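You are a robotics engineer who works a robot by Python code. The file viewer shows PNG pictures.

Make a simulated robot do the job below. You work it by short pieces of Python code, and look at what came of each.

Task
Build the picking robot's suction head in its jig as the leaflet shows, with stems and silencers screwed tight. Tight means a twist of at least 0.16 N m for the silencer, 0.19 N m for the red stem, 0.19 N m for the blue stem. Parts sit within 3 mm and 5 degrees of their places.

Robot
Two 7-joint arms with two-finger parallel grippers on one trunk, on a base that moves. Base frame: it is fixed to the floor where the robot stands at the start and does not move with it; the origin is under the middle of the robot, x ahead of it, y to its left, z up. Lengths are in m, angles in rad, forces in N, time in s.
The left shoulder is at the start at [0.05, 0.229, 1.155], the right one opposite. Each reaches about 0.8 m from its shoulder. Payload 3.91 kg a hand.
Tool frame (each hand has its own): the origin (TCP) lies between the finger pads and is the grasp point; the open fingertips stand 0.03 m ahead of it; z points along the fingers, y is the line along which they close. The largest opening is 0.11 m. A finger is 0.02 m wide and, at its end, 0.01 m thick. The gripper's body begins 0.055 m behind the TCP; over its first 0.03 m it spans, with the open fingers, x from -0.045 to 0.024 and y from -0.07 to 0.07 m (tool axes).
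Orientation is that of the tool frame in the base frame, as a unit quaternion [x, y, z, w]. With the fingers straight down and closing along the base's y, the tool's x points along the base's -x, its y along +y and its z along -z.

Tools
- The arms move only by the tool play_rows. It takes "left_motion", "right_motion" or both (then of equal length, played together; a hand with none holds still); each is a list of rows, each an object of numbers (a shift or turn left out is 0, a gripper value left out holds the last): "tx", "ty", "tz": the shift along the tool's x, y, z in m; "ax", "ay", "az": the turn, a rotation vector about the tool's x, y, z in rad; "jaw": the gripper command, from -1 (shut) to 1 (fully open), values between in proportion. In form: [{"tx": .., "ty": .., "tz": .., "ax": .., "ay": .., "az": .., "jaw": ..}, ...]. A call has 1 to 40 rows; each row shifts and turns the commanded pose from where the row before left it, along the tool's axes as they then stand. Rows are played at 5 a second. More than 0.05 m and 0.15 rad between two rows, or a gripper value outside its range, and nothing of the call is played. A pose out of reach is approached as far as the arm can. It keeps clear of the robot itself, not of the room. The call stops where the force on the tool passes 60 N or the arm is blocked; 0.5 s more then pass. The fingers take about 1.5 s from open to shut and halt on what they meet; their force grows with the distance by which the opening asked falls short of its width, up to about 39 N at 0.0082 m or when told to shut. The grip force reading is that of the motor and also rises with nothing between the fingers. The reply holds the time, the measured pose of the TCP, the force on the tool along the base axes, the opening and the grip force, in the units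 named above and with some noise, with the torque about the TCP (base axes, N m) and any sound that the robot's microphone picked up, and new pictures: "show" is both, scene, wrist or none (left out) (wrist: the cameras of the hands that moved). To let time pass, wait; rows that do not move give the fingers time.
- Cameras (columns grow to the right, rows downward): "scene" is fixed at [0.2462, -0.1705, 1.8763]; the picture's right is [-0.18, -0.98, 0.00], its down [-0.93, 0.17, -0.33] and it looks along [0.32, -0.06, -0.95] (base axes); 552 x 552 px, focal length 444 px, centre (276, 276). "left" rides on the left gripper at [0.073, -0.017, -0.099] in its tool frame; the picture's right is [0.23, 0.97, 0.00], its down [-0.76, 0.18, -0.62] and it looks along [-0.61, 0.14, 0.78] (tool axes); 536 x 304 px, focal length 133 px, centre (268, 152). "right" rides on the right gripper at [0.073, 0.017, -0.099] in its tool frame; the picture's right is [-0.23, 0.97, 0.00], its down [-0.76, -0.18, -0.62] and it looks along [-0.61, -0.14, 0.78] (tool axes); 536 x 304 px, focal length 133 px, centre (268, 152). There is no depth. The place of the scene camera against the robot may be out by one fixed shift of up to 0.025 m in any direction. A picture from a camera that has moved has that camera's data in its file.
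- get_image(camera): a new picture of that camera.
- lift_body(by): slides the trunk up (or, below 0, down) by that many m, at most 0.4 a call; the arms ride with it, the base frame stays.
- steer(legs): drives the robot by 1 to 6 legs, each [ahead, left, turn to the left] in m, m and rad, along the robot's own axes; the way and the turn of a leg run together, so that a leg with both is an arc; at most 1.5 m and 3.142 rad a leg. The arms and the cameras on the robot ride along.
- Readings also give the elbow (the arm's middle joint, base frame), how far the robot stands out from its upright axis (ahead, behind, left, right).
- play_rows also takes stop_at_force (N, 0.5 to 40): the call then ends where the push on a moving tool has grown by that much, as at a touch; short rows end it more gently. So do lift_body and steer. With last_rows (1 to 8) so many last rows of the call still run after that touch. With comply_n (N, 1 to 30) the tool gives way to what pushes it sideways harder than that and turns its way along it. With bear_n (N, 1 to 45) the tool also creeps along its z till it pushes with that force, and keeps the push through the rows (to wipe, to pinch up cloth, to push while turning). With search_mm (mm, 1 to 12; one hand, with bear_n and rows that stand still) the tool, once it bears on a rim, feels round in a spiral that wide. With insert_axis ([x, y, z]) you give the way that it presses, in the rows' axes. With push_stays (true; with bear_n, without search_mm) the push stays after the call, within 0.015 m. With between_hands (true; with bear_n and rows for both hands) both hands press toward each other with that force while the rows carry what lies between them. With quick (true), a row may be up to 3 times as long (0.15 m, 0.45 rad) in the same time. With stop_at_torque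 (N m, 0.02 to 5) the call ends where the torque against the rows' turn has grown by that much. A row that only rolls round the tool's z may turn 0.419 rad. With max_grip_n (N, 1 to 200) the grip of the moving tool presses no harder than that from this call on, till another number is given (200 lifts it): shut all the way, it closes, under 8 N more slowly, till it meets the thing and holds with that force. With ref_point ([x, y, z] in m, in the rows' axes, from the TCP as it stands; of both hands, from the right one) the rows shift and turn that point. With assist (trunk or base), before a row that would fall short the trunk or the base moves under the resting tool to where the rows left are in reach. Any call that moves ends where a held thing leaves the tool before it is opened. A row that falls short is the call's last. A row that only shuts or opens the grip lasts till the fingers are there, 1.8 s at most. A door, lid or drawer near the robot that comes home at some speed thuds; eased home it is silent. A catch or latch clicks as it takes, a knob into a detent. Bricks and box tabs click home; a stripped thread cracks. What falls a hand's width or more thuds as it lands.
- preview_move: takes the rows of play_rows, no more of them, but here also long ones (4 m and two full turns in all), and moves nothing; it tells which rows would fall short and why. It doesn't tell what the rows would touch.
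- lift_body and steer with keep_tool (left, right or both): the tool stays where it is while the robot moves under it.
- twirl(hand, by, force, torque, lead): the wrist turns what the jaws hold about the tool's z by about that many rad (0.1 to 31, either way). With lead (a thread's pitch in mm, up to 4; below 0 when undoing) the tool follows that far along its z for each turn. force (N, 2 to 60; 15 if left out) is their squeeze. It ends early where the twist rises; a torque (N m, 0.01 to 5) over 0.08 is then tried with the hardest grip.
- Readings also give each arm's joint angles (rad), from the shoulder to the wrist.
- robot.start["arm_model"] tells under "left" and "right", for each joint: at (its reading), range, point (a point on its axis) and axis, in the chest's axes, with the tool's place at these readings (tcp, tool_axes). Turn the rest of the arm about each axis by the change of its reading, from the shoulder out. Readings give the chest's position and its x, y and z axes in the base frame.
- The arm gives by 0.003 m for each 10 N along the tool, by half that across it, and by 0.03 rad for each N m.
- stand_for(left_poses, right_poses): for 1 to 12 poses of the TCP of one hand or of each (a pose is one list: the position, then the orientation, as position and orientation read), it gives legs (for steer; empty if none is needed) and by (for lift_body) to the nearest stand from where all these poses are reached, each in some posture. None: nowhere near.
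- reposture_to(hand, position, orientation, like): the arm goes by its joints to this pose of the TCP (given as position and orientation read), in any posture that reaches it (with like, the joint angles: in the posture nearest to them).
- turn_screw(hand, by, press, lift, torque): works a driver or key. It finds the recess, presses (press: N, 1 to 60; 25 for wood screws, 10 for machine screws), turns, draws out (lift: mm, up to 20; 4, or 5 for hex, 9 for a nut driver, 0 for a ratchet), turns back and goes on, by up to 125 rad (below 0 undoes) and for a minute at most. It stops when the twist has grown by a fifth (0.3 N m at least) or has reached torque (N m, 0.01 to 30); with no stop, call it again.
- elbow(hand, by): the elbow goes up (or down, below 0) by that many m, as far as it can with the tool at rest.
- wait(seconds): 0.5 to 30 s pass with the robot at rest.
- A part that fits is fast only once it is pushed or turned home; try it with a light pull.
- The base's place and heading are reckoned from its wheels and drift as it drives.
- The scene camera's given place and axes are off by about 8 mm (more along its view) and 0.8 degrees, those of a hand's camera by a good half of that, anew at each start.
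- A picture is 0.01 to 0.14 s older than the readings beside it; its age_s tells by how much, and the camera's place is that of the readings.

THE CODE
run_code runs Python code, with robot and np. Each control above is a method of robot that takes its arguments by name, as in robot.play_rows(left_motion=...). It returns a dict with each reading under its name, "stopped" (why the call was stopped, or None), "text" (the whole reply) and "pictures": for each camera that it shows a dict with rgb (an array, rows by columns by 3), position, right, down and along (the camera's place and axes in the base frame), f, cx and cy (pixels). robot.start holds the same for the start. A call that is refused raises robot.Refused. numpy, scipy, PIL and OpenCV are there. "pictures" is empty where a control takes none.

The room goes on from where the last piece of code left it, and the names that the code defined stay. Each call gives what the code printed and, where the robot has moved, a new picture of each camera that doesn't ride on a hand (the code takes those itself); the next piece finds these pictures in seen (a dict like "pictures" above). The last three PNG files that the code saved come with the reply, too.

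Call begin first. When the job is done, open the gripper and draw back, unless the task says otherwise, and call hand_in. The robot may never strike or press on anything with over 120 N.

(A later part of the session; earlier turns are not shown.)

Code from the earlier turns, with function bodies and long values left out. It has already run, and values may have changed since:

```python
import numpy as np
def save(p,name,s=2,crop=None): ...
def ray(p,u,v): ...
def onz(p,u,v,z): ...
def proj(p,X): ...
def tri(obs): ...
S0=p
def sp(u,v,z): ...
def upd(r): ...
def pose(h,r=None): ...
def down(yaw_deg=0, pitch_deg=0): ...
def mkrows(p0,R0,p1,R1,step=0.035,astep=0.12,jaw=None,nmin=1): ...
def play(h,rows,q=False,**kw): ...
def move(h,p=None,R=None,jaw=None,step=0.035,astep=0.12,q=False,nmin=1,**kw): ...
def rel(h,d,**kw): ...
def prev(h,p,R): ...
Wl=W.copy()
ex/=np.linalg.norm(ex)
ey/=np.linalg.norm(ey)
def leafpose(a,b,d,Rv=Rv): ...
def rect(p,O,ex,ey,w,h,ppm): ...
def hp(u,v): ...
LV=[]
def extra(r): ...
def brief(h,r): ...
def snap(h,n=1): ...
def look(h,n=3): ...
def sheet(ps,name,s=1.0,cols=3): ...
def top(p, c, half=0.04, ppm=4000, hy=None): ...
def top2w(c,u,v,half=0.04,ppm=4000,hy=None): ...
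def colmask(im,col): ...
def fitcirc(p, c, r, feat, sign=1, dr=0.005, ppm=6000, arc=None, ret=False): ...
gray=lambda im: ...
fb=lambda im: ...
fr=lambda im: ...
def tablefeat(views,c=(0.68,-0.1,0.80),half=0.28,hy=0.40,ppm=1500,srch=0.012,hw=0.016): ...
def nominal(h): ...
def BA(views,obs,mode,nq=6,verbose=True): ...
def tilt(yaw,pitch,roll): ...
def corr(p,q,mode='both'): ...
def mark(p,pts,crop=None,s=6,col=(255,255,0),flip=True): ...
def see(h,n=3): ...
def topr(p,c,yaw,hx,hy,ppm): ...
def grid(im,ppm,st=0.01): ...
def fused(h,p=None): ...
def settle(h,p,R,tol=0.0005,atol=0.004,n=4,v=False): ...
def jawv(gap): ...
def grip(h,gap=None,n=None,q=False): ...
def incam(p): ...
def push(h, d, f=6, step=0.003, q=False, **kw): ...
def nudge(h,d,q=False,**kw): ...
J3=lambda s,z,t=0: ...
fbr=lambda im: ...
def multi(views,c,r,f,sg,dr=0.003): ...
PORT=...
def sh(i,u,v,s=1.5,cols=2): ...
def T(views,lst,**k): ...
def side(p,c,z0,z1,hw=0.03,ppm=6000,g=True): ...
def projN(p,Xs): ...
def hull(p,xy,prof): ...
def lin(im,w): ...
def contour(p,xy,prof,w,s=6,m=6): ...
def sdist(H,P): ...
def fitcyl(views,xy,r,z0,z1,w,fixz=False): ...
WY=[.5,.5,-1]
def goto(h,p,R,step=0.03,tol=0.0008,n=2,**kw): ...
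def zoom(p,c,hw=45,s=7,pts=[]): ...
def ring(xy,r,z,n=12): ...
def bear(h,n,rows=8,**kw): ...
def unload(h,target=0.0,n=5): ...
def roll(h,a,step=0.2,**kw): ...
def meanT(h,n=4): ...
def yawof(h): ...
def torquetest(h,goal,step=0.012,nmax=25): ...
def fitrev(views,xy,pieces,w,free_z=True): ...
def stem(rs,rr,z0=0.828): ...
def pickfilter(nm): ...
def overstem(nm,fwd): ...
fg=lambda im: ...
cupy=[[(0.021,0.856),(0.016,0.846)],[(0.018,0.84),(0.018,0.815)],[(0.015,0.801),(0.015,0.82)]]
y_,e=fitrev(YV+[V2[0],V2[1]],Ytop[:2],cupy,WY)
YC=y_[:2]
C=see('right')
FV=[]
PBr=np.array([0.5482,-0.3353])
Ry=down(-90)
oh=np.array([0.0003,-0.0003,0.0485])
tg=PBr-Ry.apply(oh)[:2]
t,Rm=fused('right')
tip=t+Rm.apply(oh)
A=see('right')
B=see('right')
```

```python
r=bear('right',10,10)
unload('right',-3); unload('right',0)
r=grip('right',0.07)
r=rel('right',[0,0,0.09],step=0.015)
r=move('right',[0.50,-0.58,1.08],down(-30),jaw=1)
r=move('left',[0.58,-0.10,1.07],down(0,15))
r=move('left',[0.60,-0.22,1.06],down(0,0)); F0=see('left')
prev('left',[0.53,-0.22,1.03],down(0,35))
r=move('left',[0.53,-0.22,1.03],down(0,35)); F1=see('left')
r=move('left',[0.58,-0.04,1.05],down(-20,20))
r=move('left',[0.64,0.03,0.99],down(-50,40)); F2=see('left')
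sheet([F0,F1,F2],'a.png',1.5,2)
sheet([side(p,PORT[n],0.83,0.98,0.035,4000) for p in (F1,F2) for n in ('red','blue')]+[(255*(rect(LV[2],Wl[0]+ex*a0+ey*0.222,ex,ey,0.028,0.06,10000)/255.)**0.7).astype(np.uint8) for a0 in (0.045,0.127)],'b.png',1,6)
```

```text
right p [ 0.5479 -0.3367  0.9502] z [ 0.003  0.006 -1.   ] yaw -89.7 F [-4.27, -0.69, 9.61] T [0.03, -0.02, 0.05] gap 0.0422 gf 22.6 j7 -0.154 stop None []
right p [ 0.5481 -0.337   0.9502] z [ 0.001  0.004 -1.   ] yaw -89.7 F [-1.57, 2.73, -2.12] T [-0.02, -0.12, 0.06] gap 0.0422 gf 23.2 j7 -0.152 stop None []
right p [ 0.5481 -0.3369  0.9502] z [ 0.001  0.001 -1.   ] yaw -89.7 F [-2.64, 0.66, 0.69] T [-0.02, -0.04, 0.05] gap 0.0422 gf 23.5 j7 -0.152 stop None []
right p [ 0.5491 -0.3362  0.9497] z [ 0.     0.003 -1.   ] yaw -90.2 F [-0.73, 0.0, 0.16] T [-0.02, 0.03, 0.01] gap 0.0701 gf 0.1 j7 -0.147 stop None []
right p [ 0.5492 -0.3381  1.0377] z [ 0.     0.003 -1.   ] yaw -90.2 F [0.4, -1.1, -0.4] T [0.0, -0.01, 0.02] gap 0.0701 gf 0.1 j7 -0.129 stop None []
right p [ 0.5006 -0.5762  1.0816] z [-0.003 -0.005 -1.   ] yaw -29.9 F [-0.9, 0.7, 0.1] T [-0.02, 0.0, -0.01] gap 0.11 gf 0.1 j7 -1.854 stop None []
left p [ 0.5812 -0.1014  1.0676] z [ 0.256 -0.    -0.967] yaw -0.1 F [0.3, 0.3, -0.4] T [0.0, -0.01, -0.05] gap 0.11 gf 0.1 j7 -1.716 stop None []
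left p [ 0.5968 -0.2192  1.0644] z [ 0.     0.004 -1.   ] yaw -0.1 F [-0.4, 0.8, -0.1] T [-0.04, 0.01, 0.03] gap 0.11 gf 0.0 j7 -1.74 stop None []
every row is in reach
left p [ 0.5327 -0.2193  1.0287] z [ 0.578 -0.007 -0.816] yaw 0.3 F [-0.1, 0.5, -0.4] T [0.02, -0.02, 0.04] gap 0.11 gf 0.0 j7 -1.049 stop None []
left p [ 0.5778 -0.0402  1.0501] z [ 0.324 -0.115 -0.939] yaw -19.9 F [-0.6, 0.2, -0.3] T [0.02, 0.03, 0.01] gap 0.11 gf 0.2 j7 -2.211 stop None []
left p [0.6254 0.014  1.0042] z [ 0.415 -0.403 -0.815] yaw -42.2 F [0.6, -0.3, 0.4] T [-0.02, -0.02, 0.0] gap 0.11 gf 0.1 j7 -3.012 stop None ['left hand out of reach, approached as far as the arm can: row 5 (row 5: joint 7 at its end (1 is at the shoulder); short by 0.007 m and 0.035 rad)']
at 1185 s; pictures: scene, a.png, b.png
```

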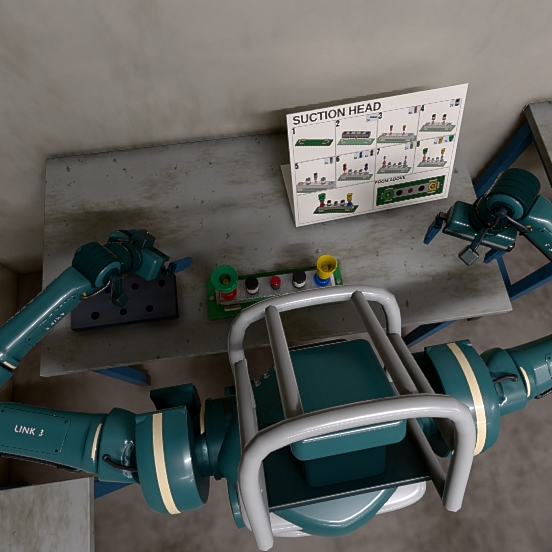

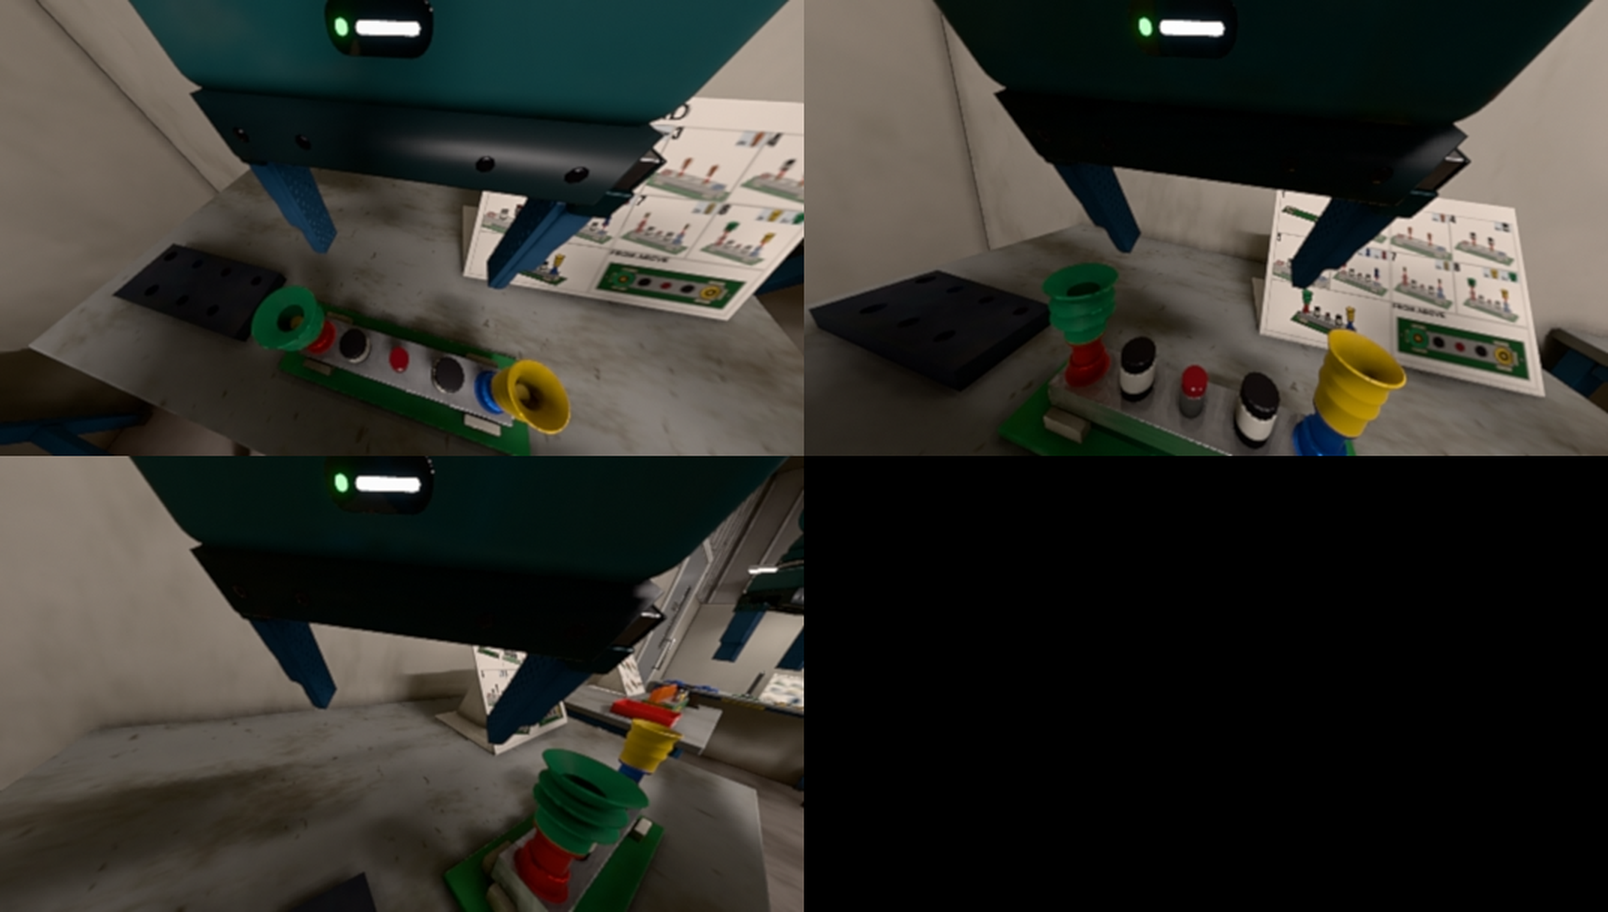

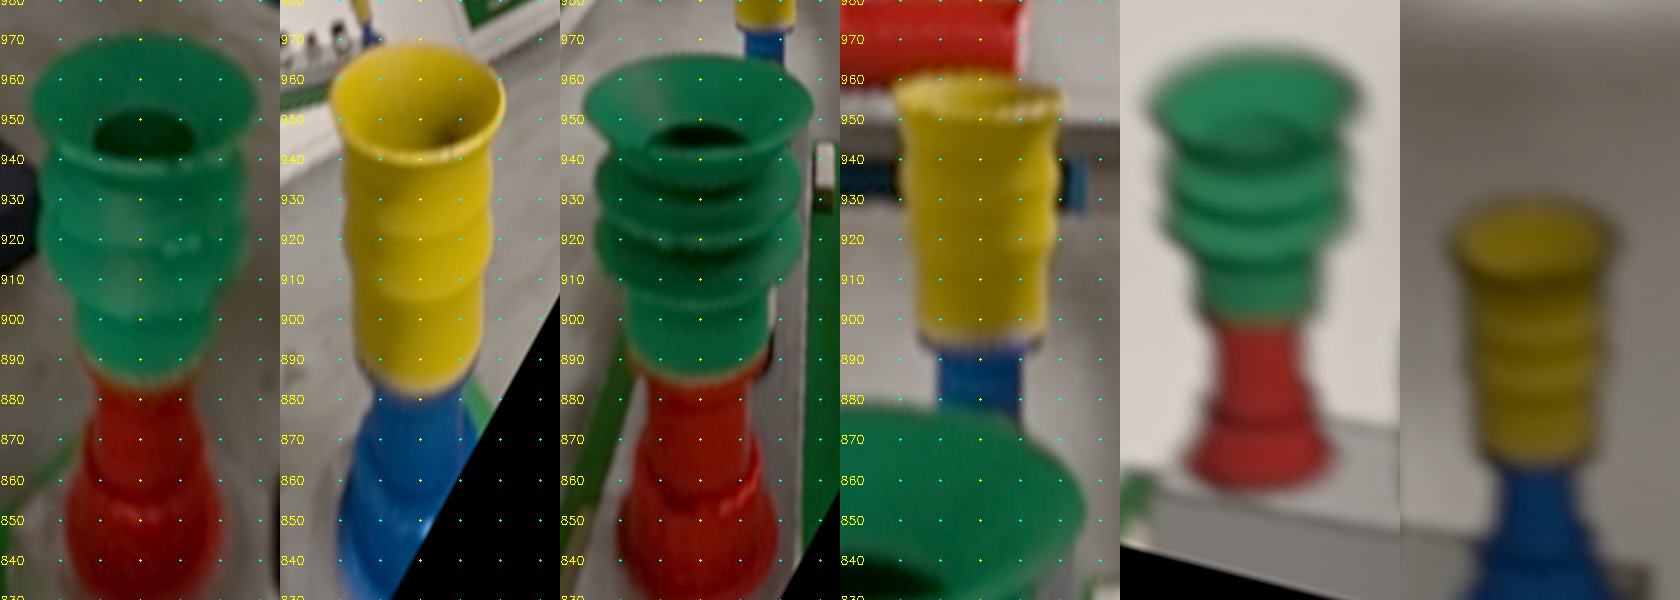

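```python
r=move('left',[0.60,0.10,1.09],down(0,10),jaw=1)
r=move('left',[0.50,0.18,1.10],down(10,0),jaw=1)
r=move('right',[0.48,-0.64,1.10],down(-30),jaw=1)
r=upd(robot.wait(seconds=2)); print(extra(r))
Sf=snap('scene',4)
save(np.hstack([S0['rgb'][70:370,30:530],]),'a.png',2.6); save(Sf['rgb'][70:370,30:530],'b.png',2.6)
```

```text
left p [0.5997 0.0995 1.089 ] z [ 0.177 -0.003 -0.984] yaw -0.5 F [-0.1, 0.4, 0.1] T [-0.03, -0.02, 0.0] gap 0.11 gf 0.1 j7 -2.393 stop None []
left p [0.4979 0.1773 1.1007] z [-0.002 -0.    -1.   ] yaw 10.3 F [0.3, -0.5, -0.5] T [0.05, -0.02, 0.04] gap 0.11 gf 0.0 j7 -2.367 stop None []
right p [ 0.4792 -0.6416  1.0988] z [ 0.002  0.006 -1.   ] yaw -29.9 F [0.7, 0.1, 0.6] T [0.03, 0.0, -0.01] gap 0.11 gf 0.0 j7 -2.098 stop None []
[]
at 1191 s; pictures: scene, a.png, b.png
```

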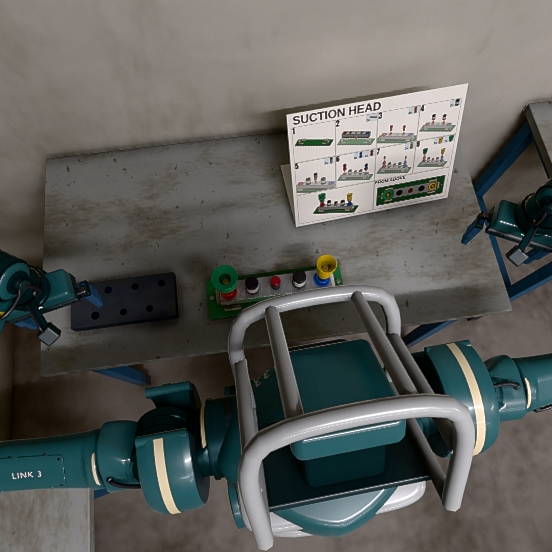

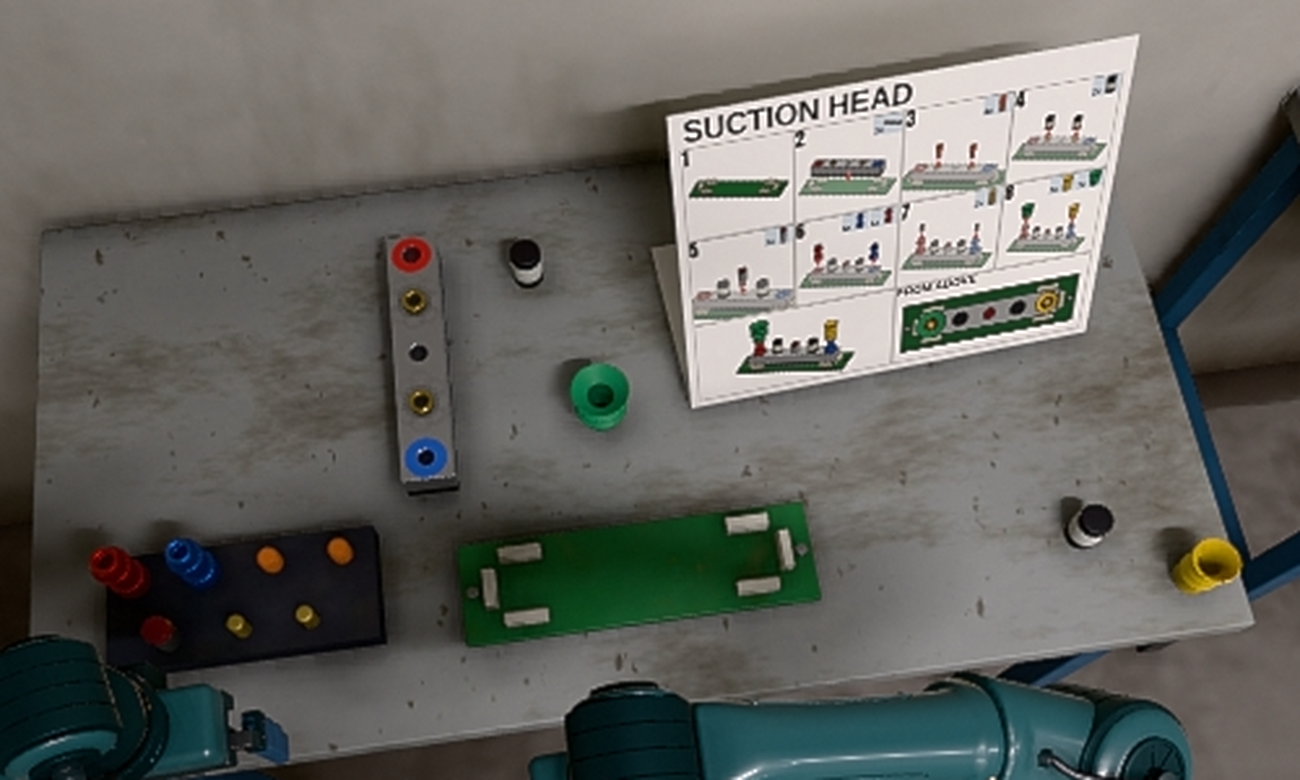

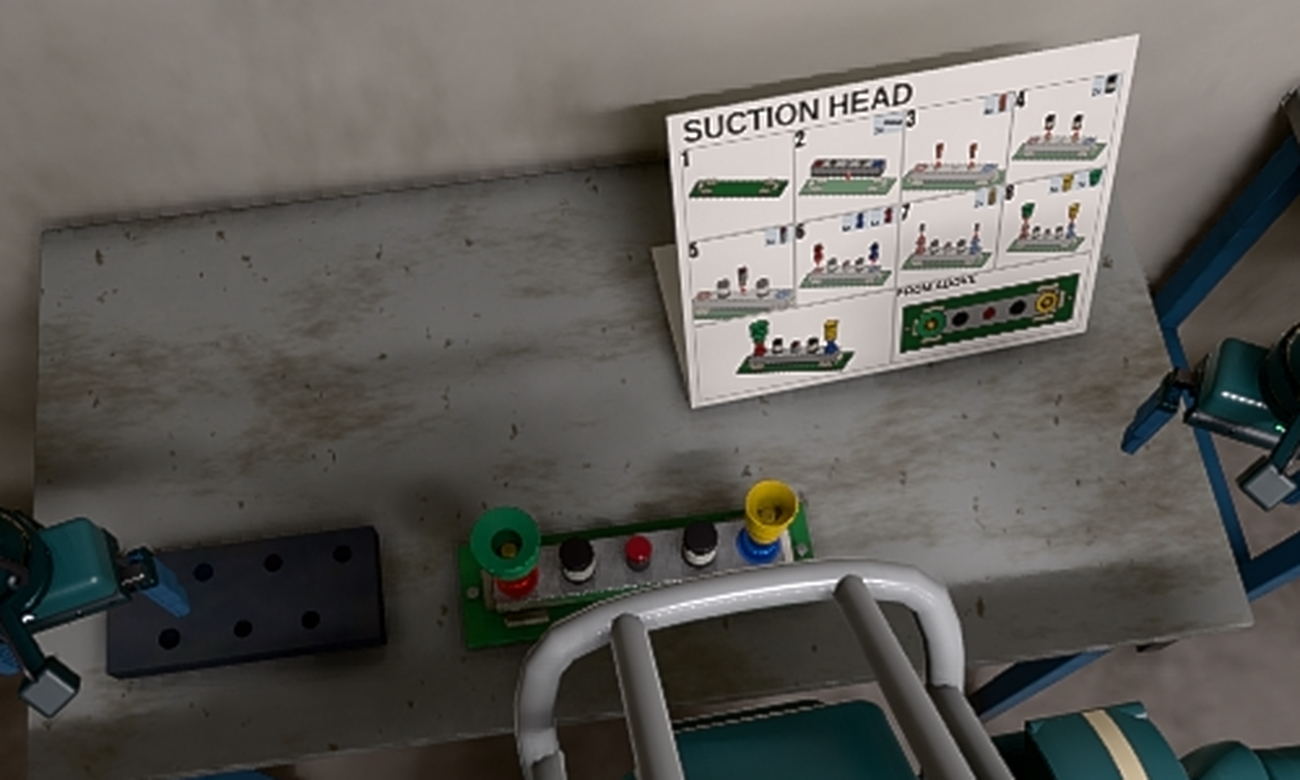

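Request:
hand_in()

```text
Handed in.
```

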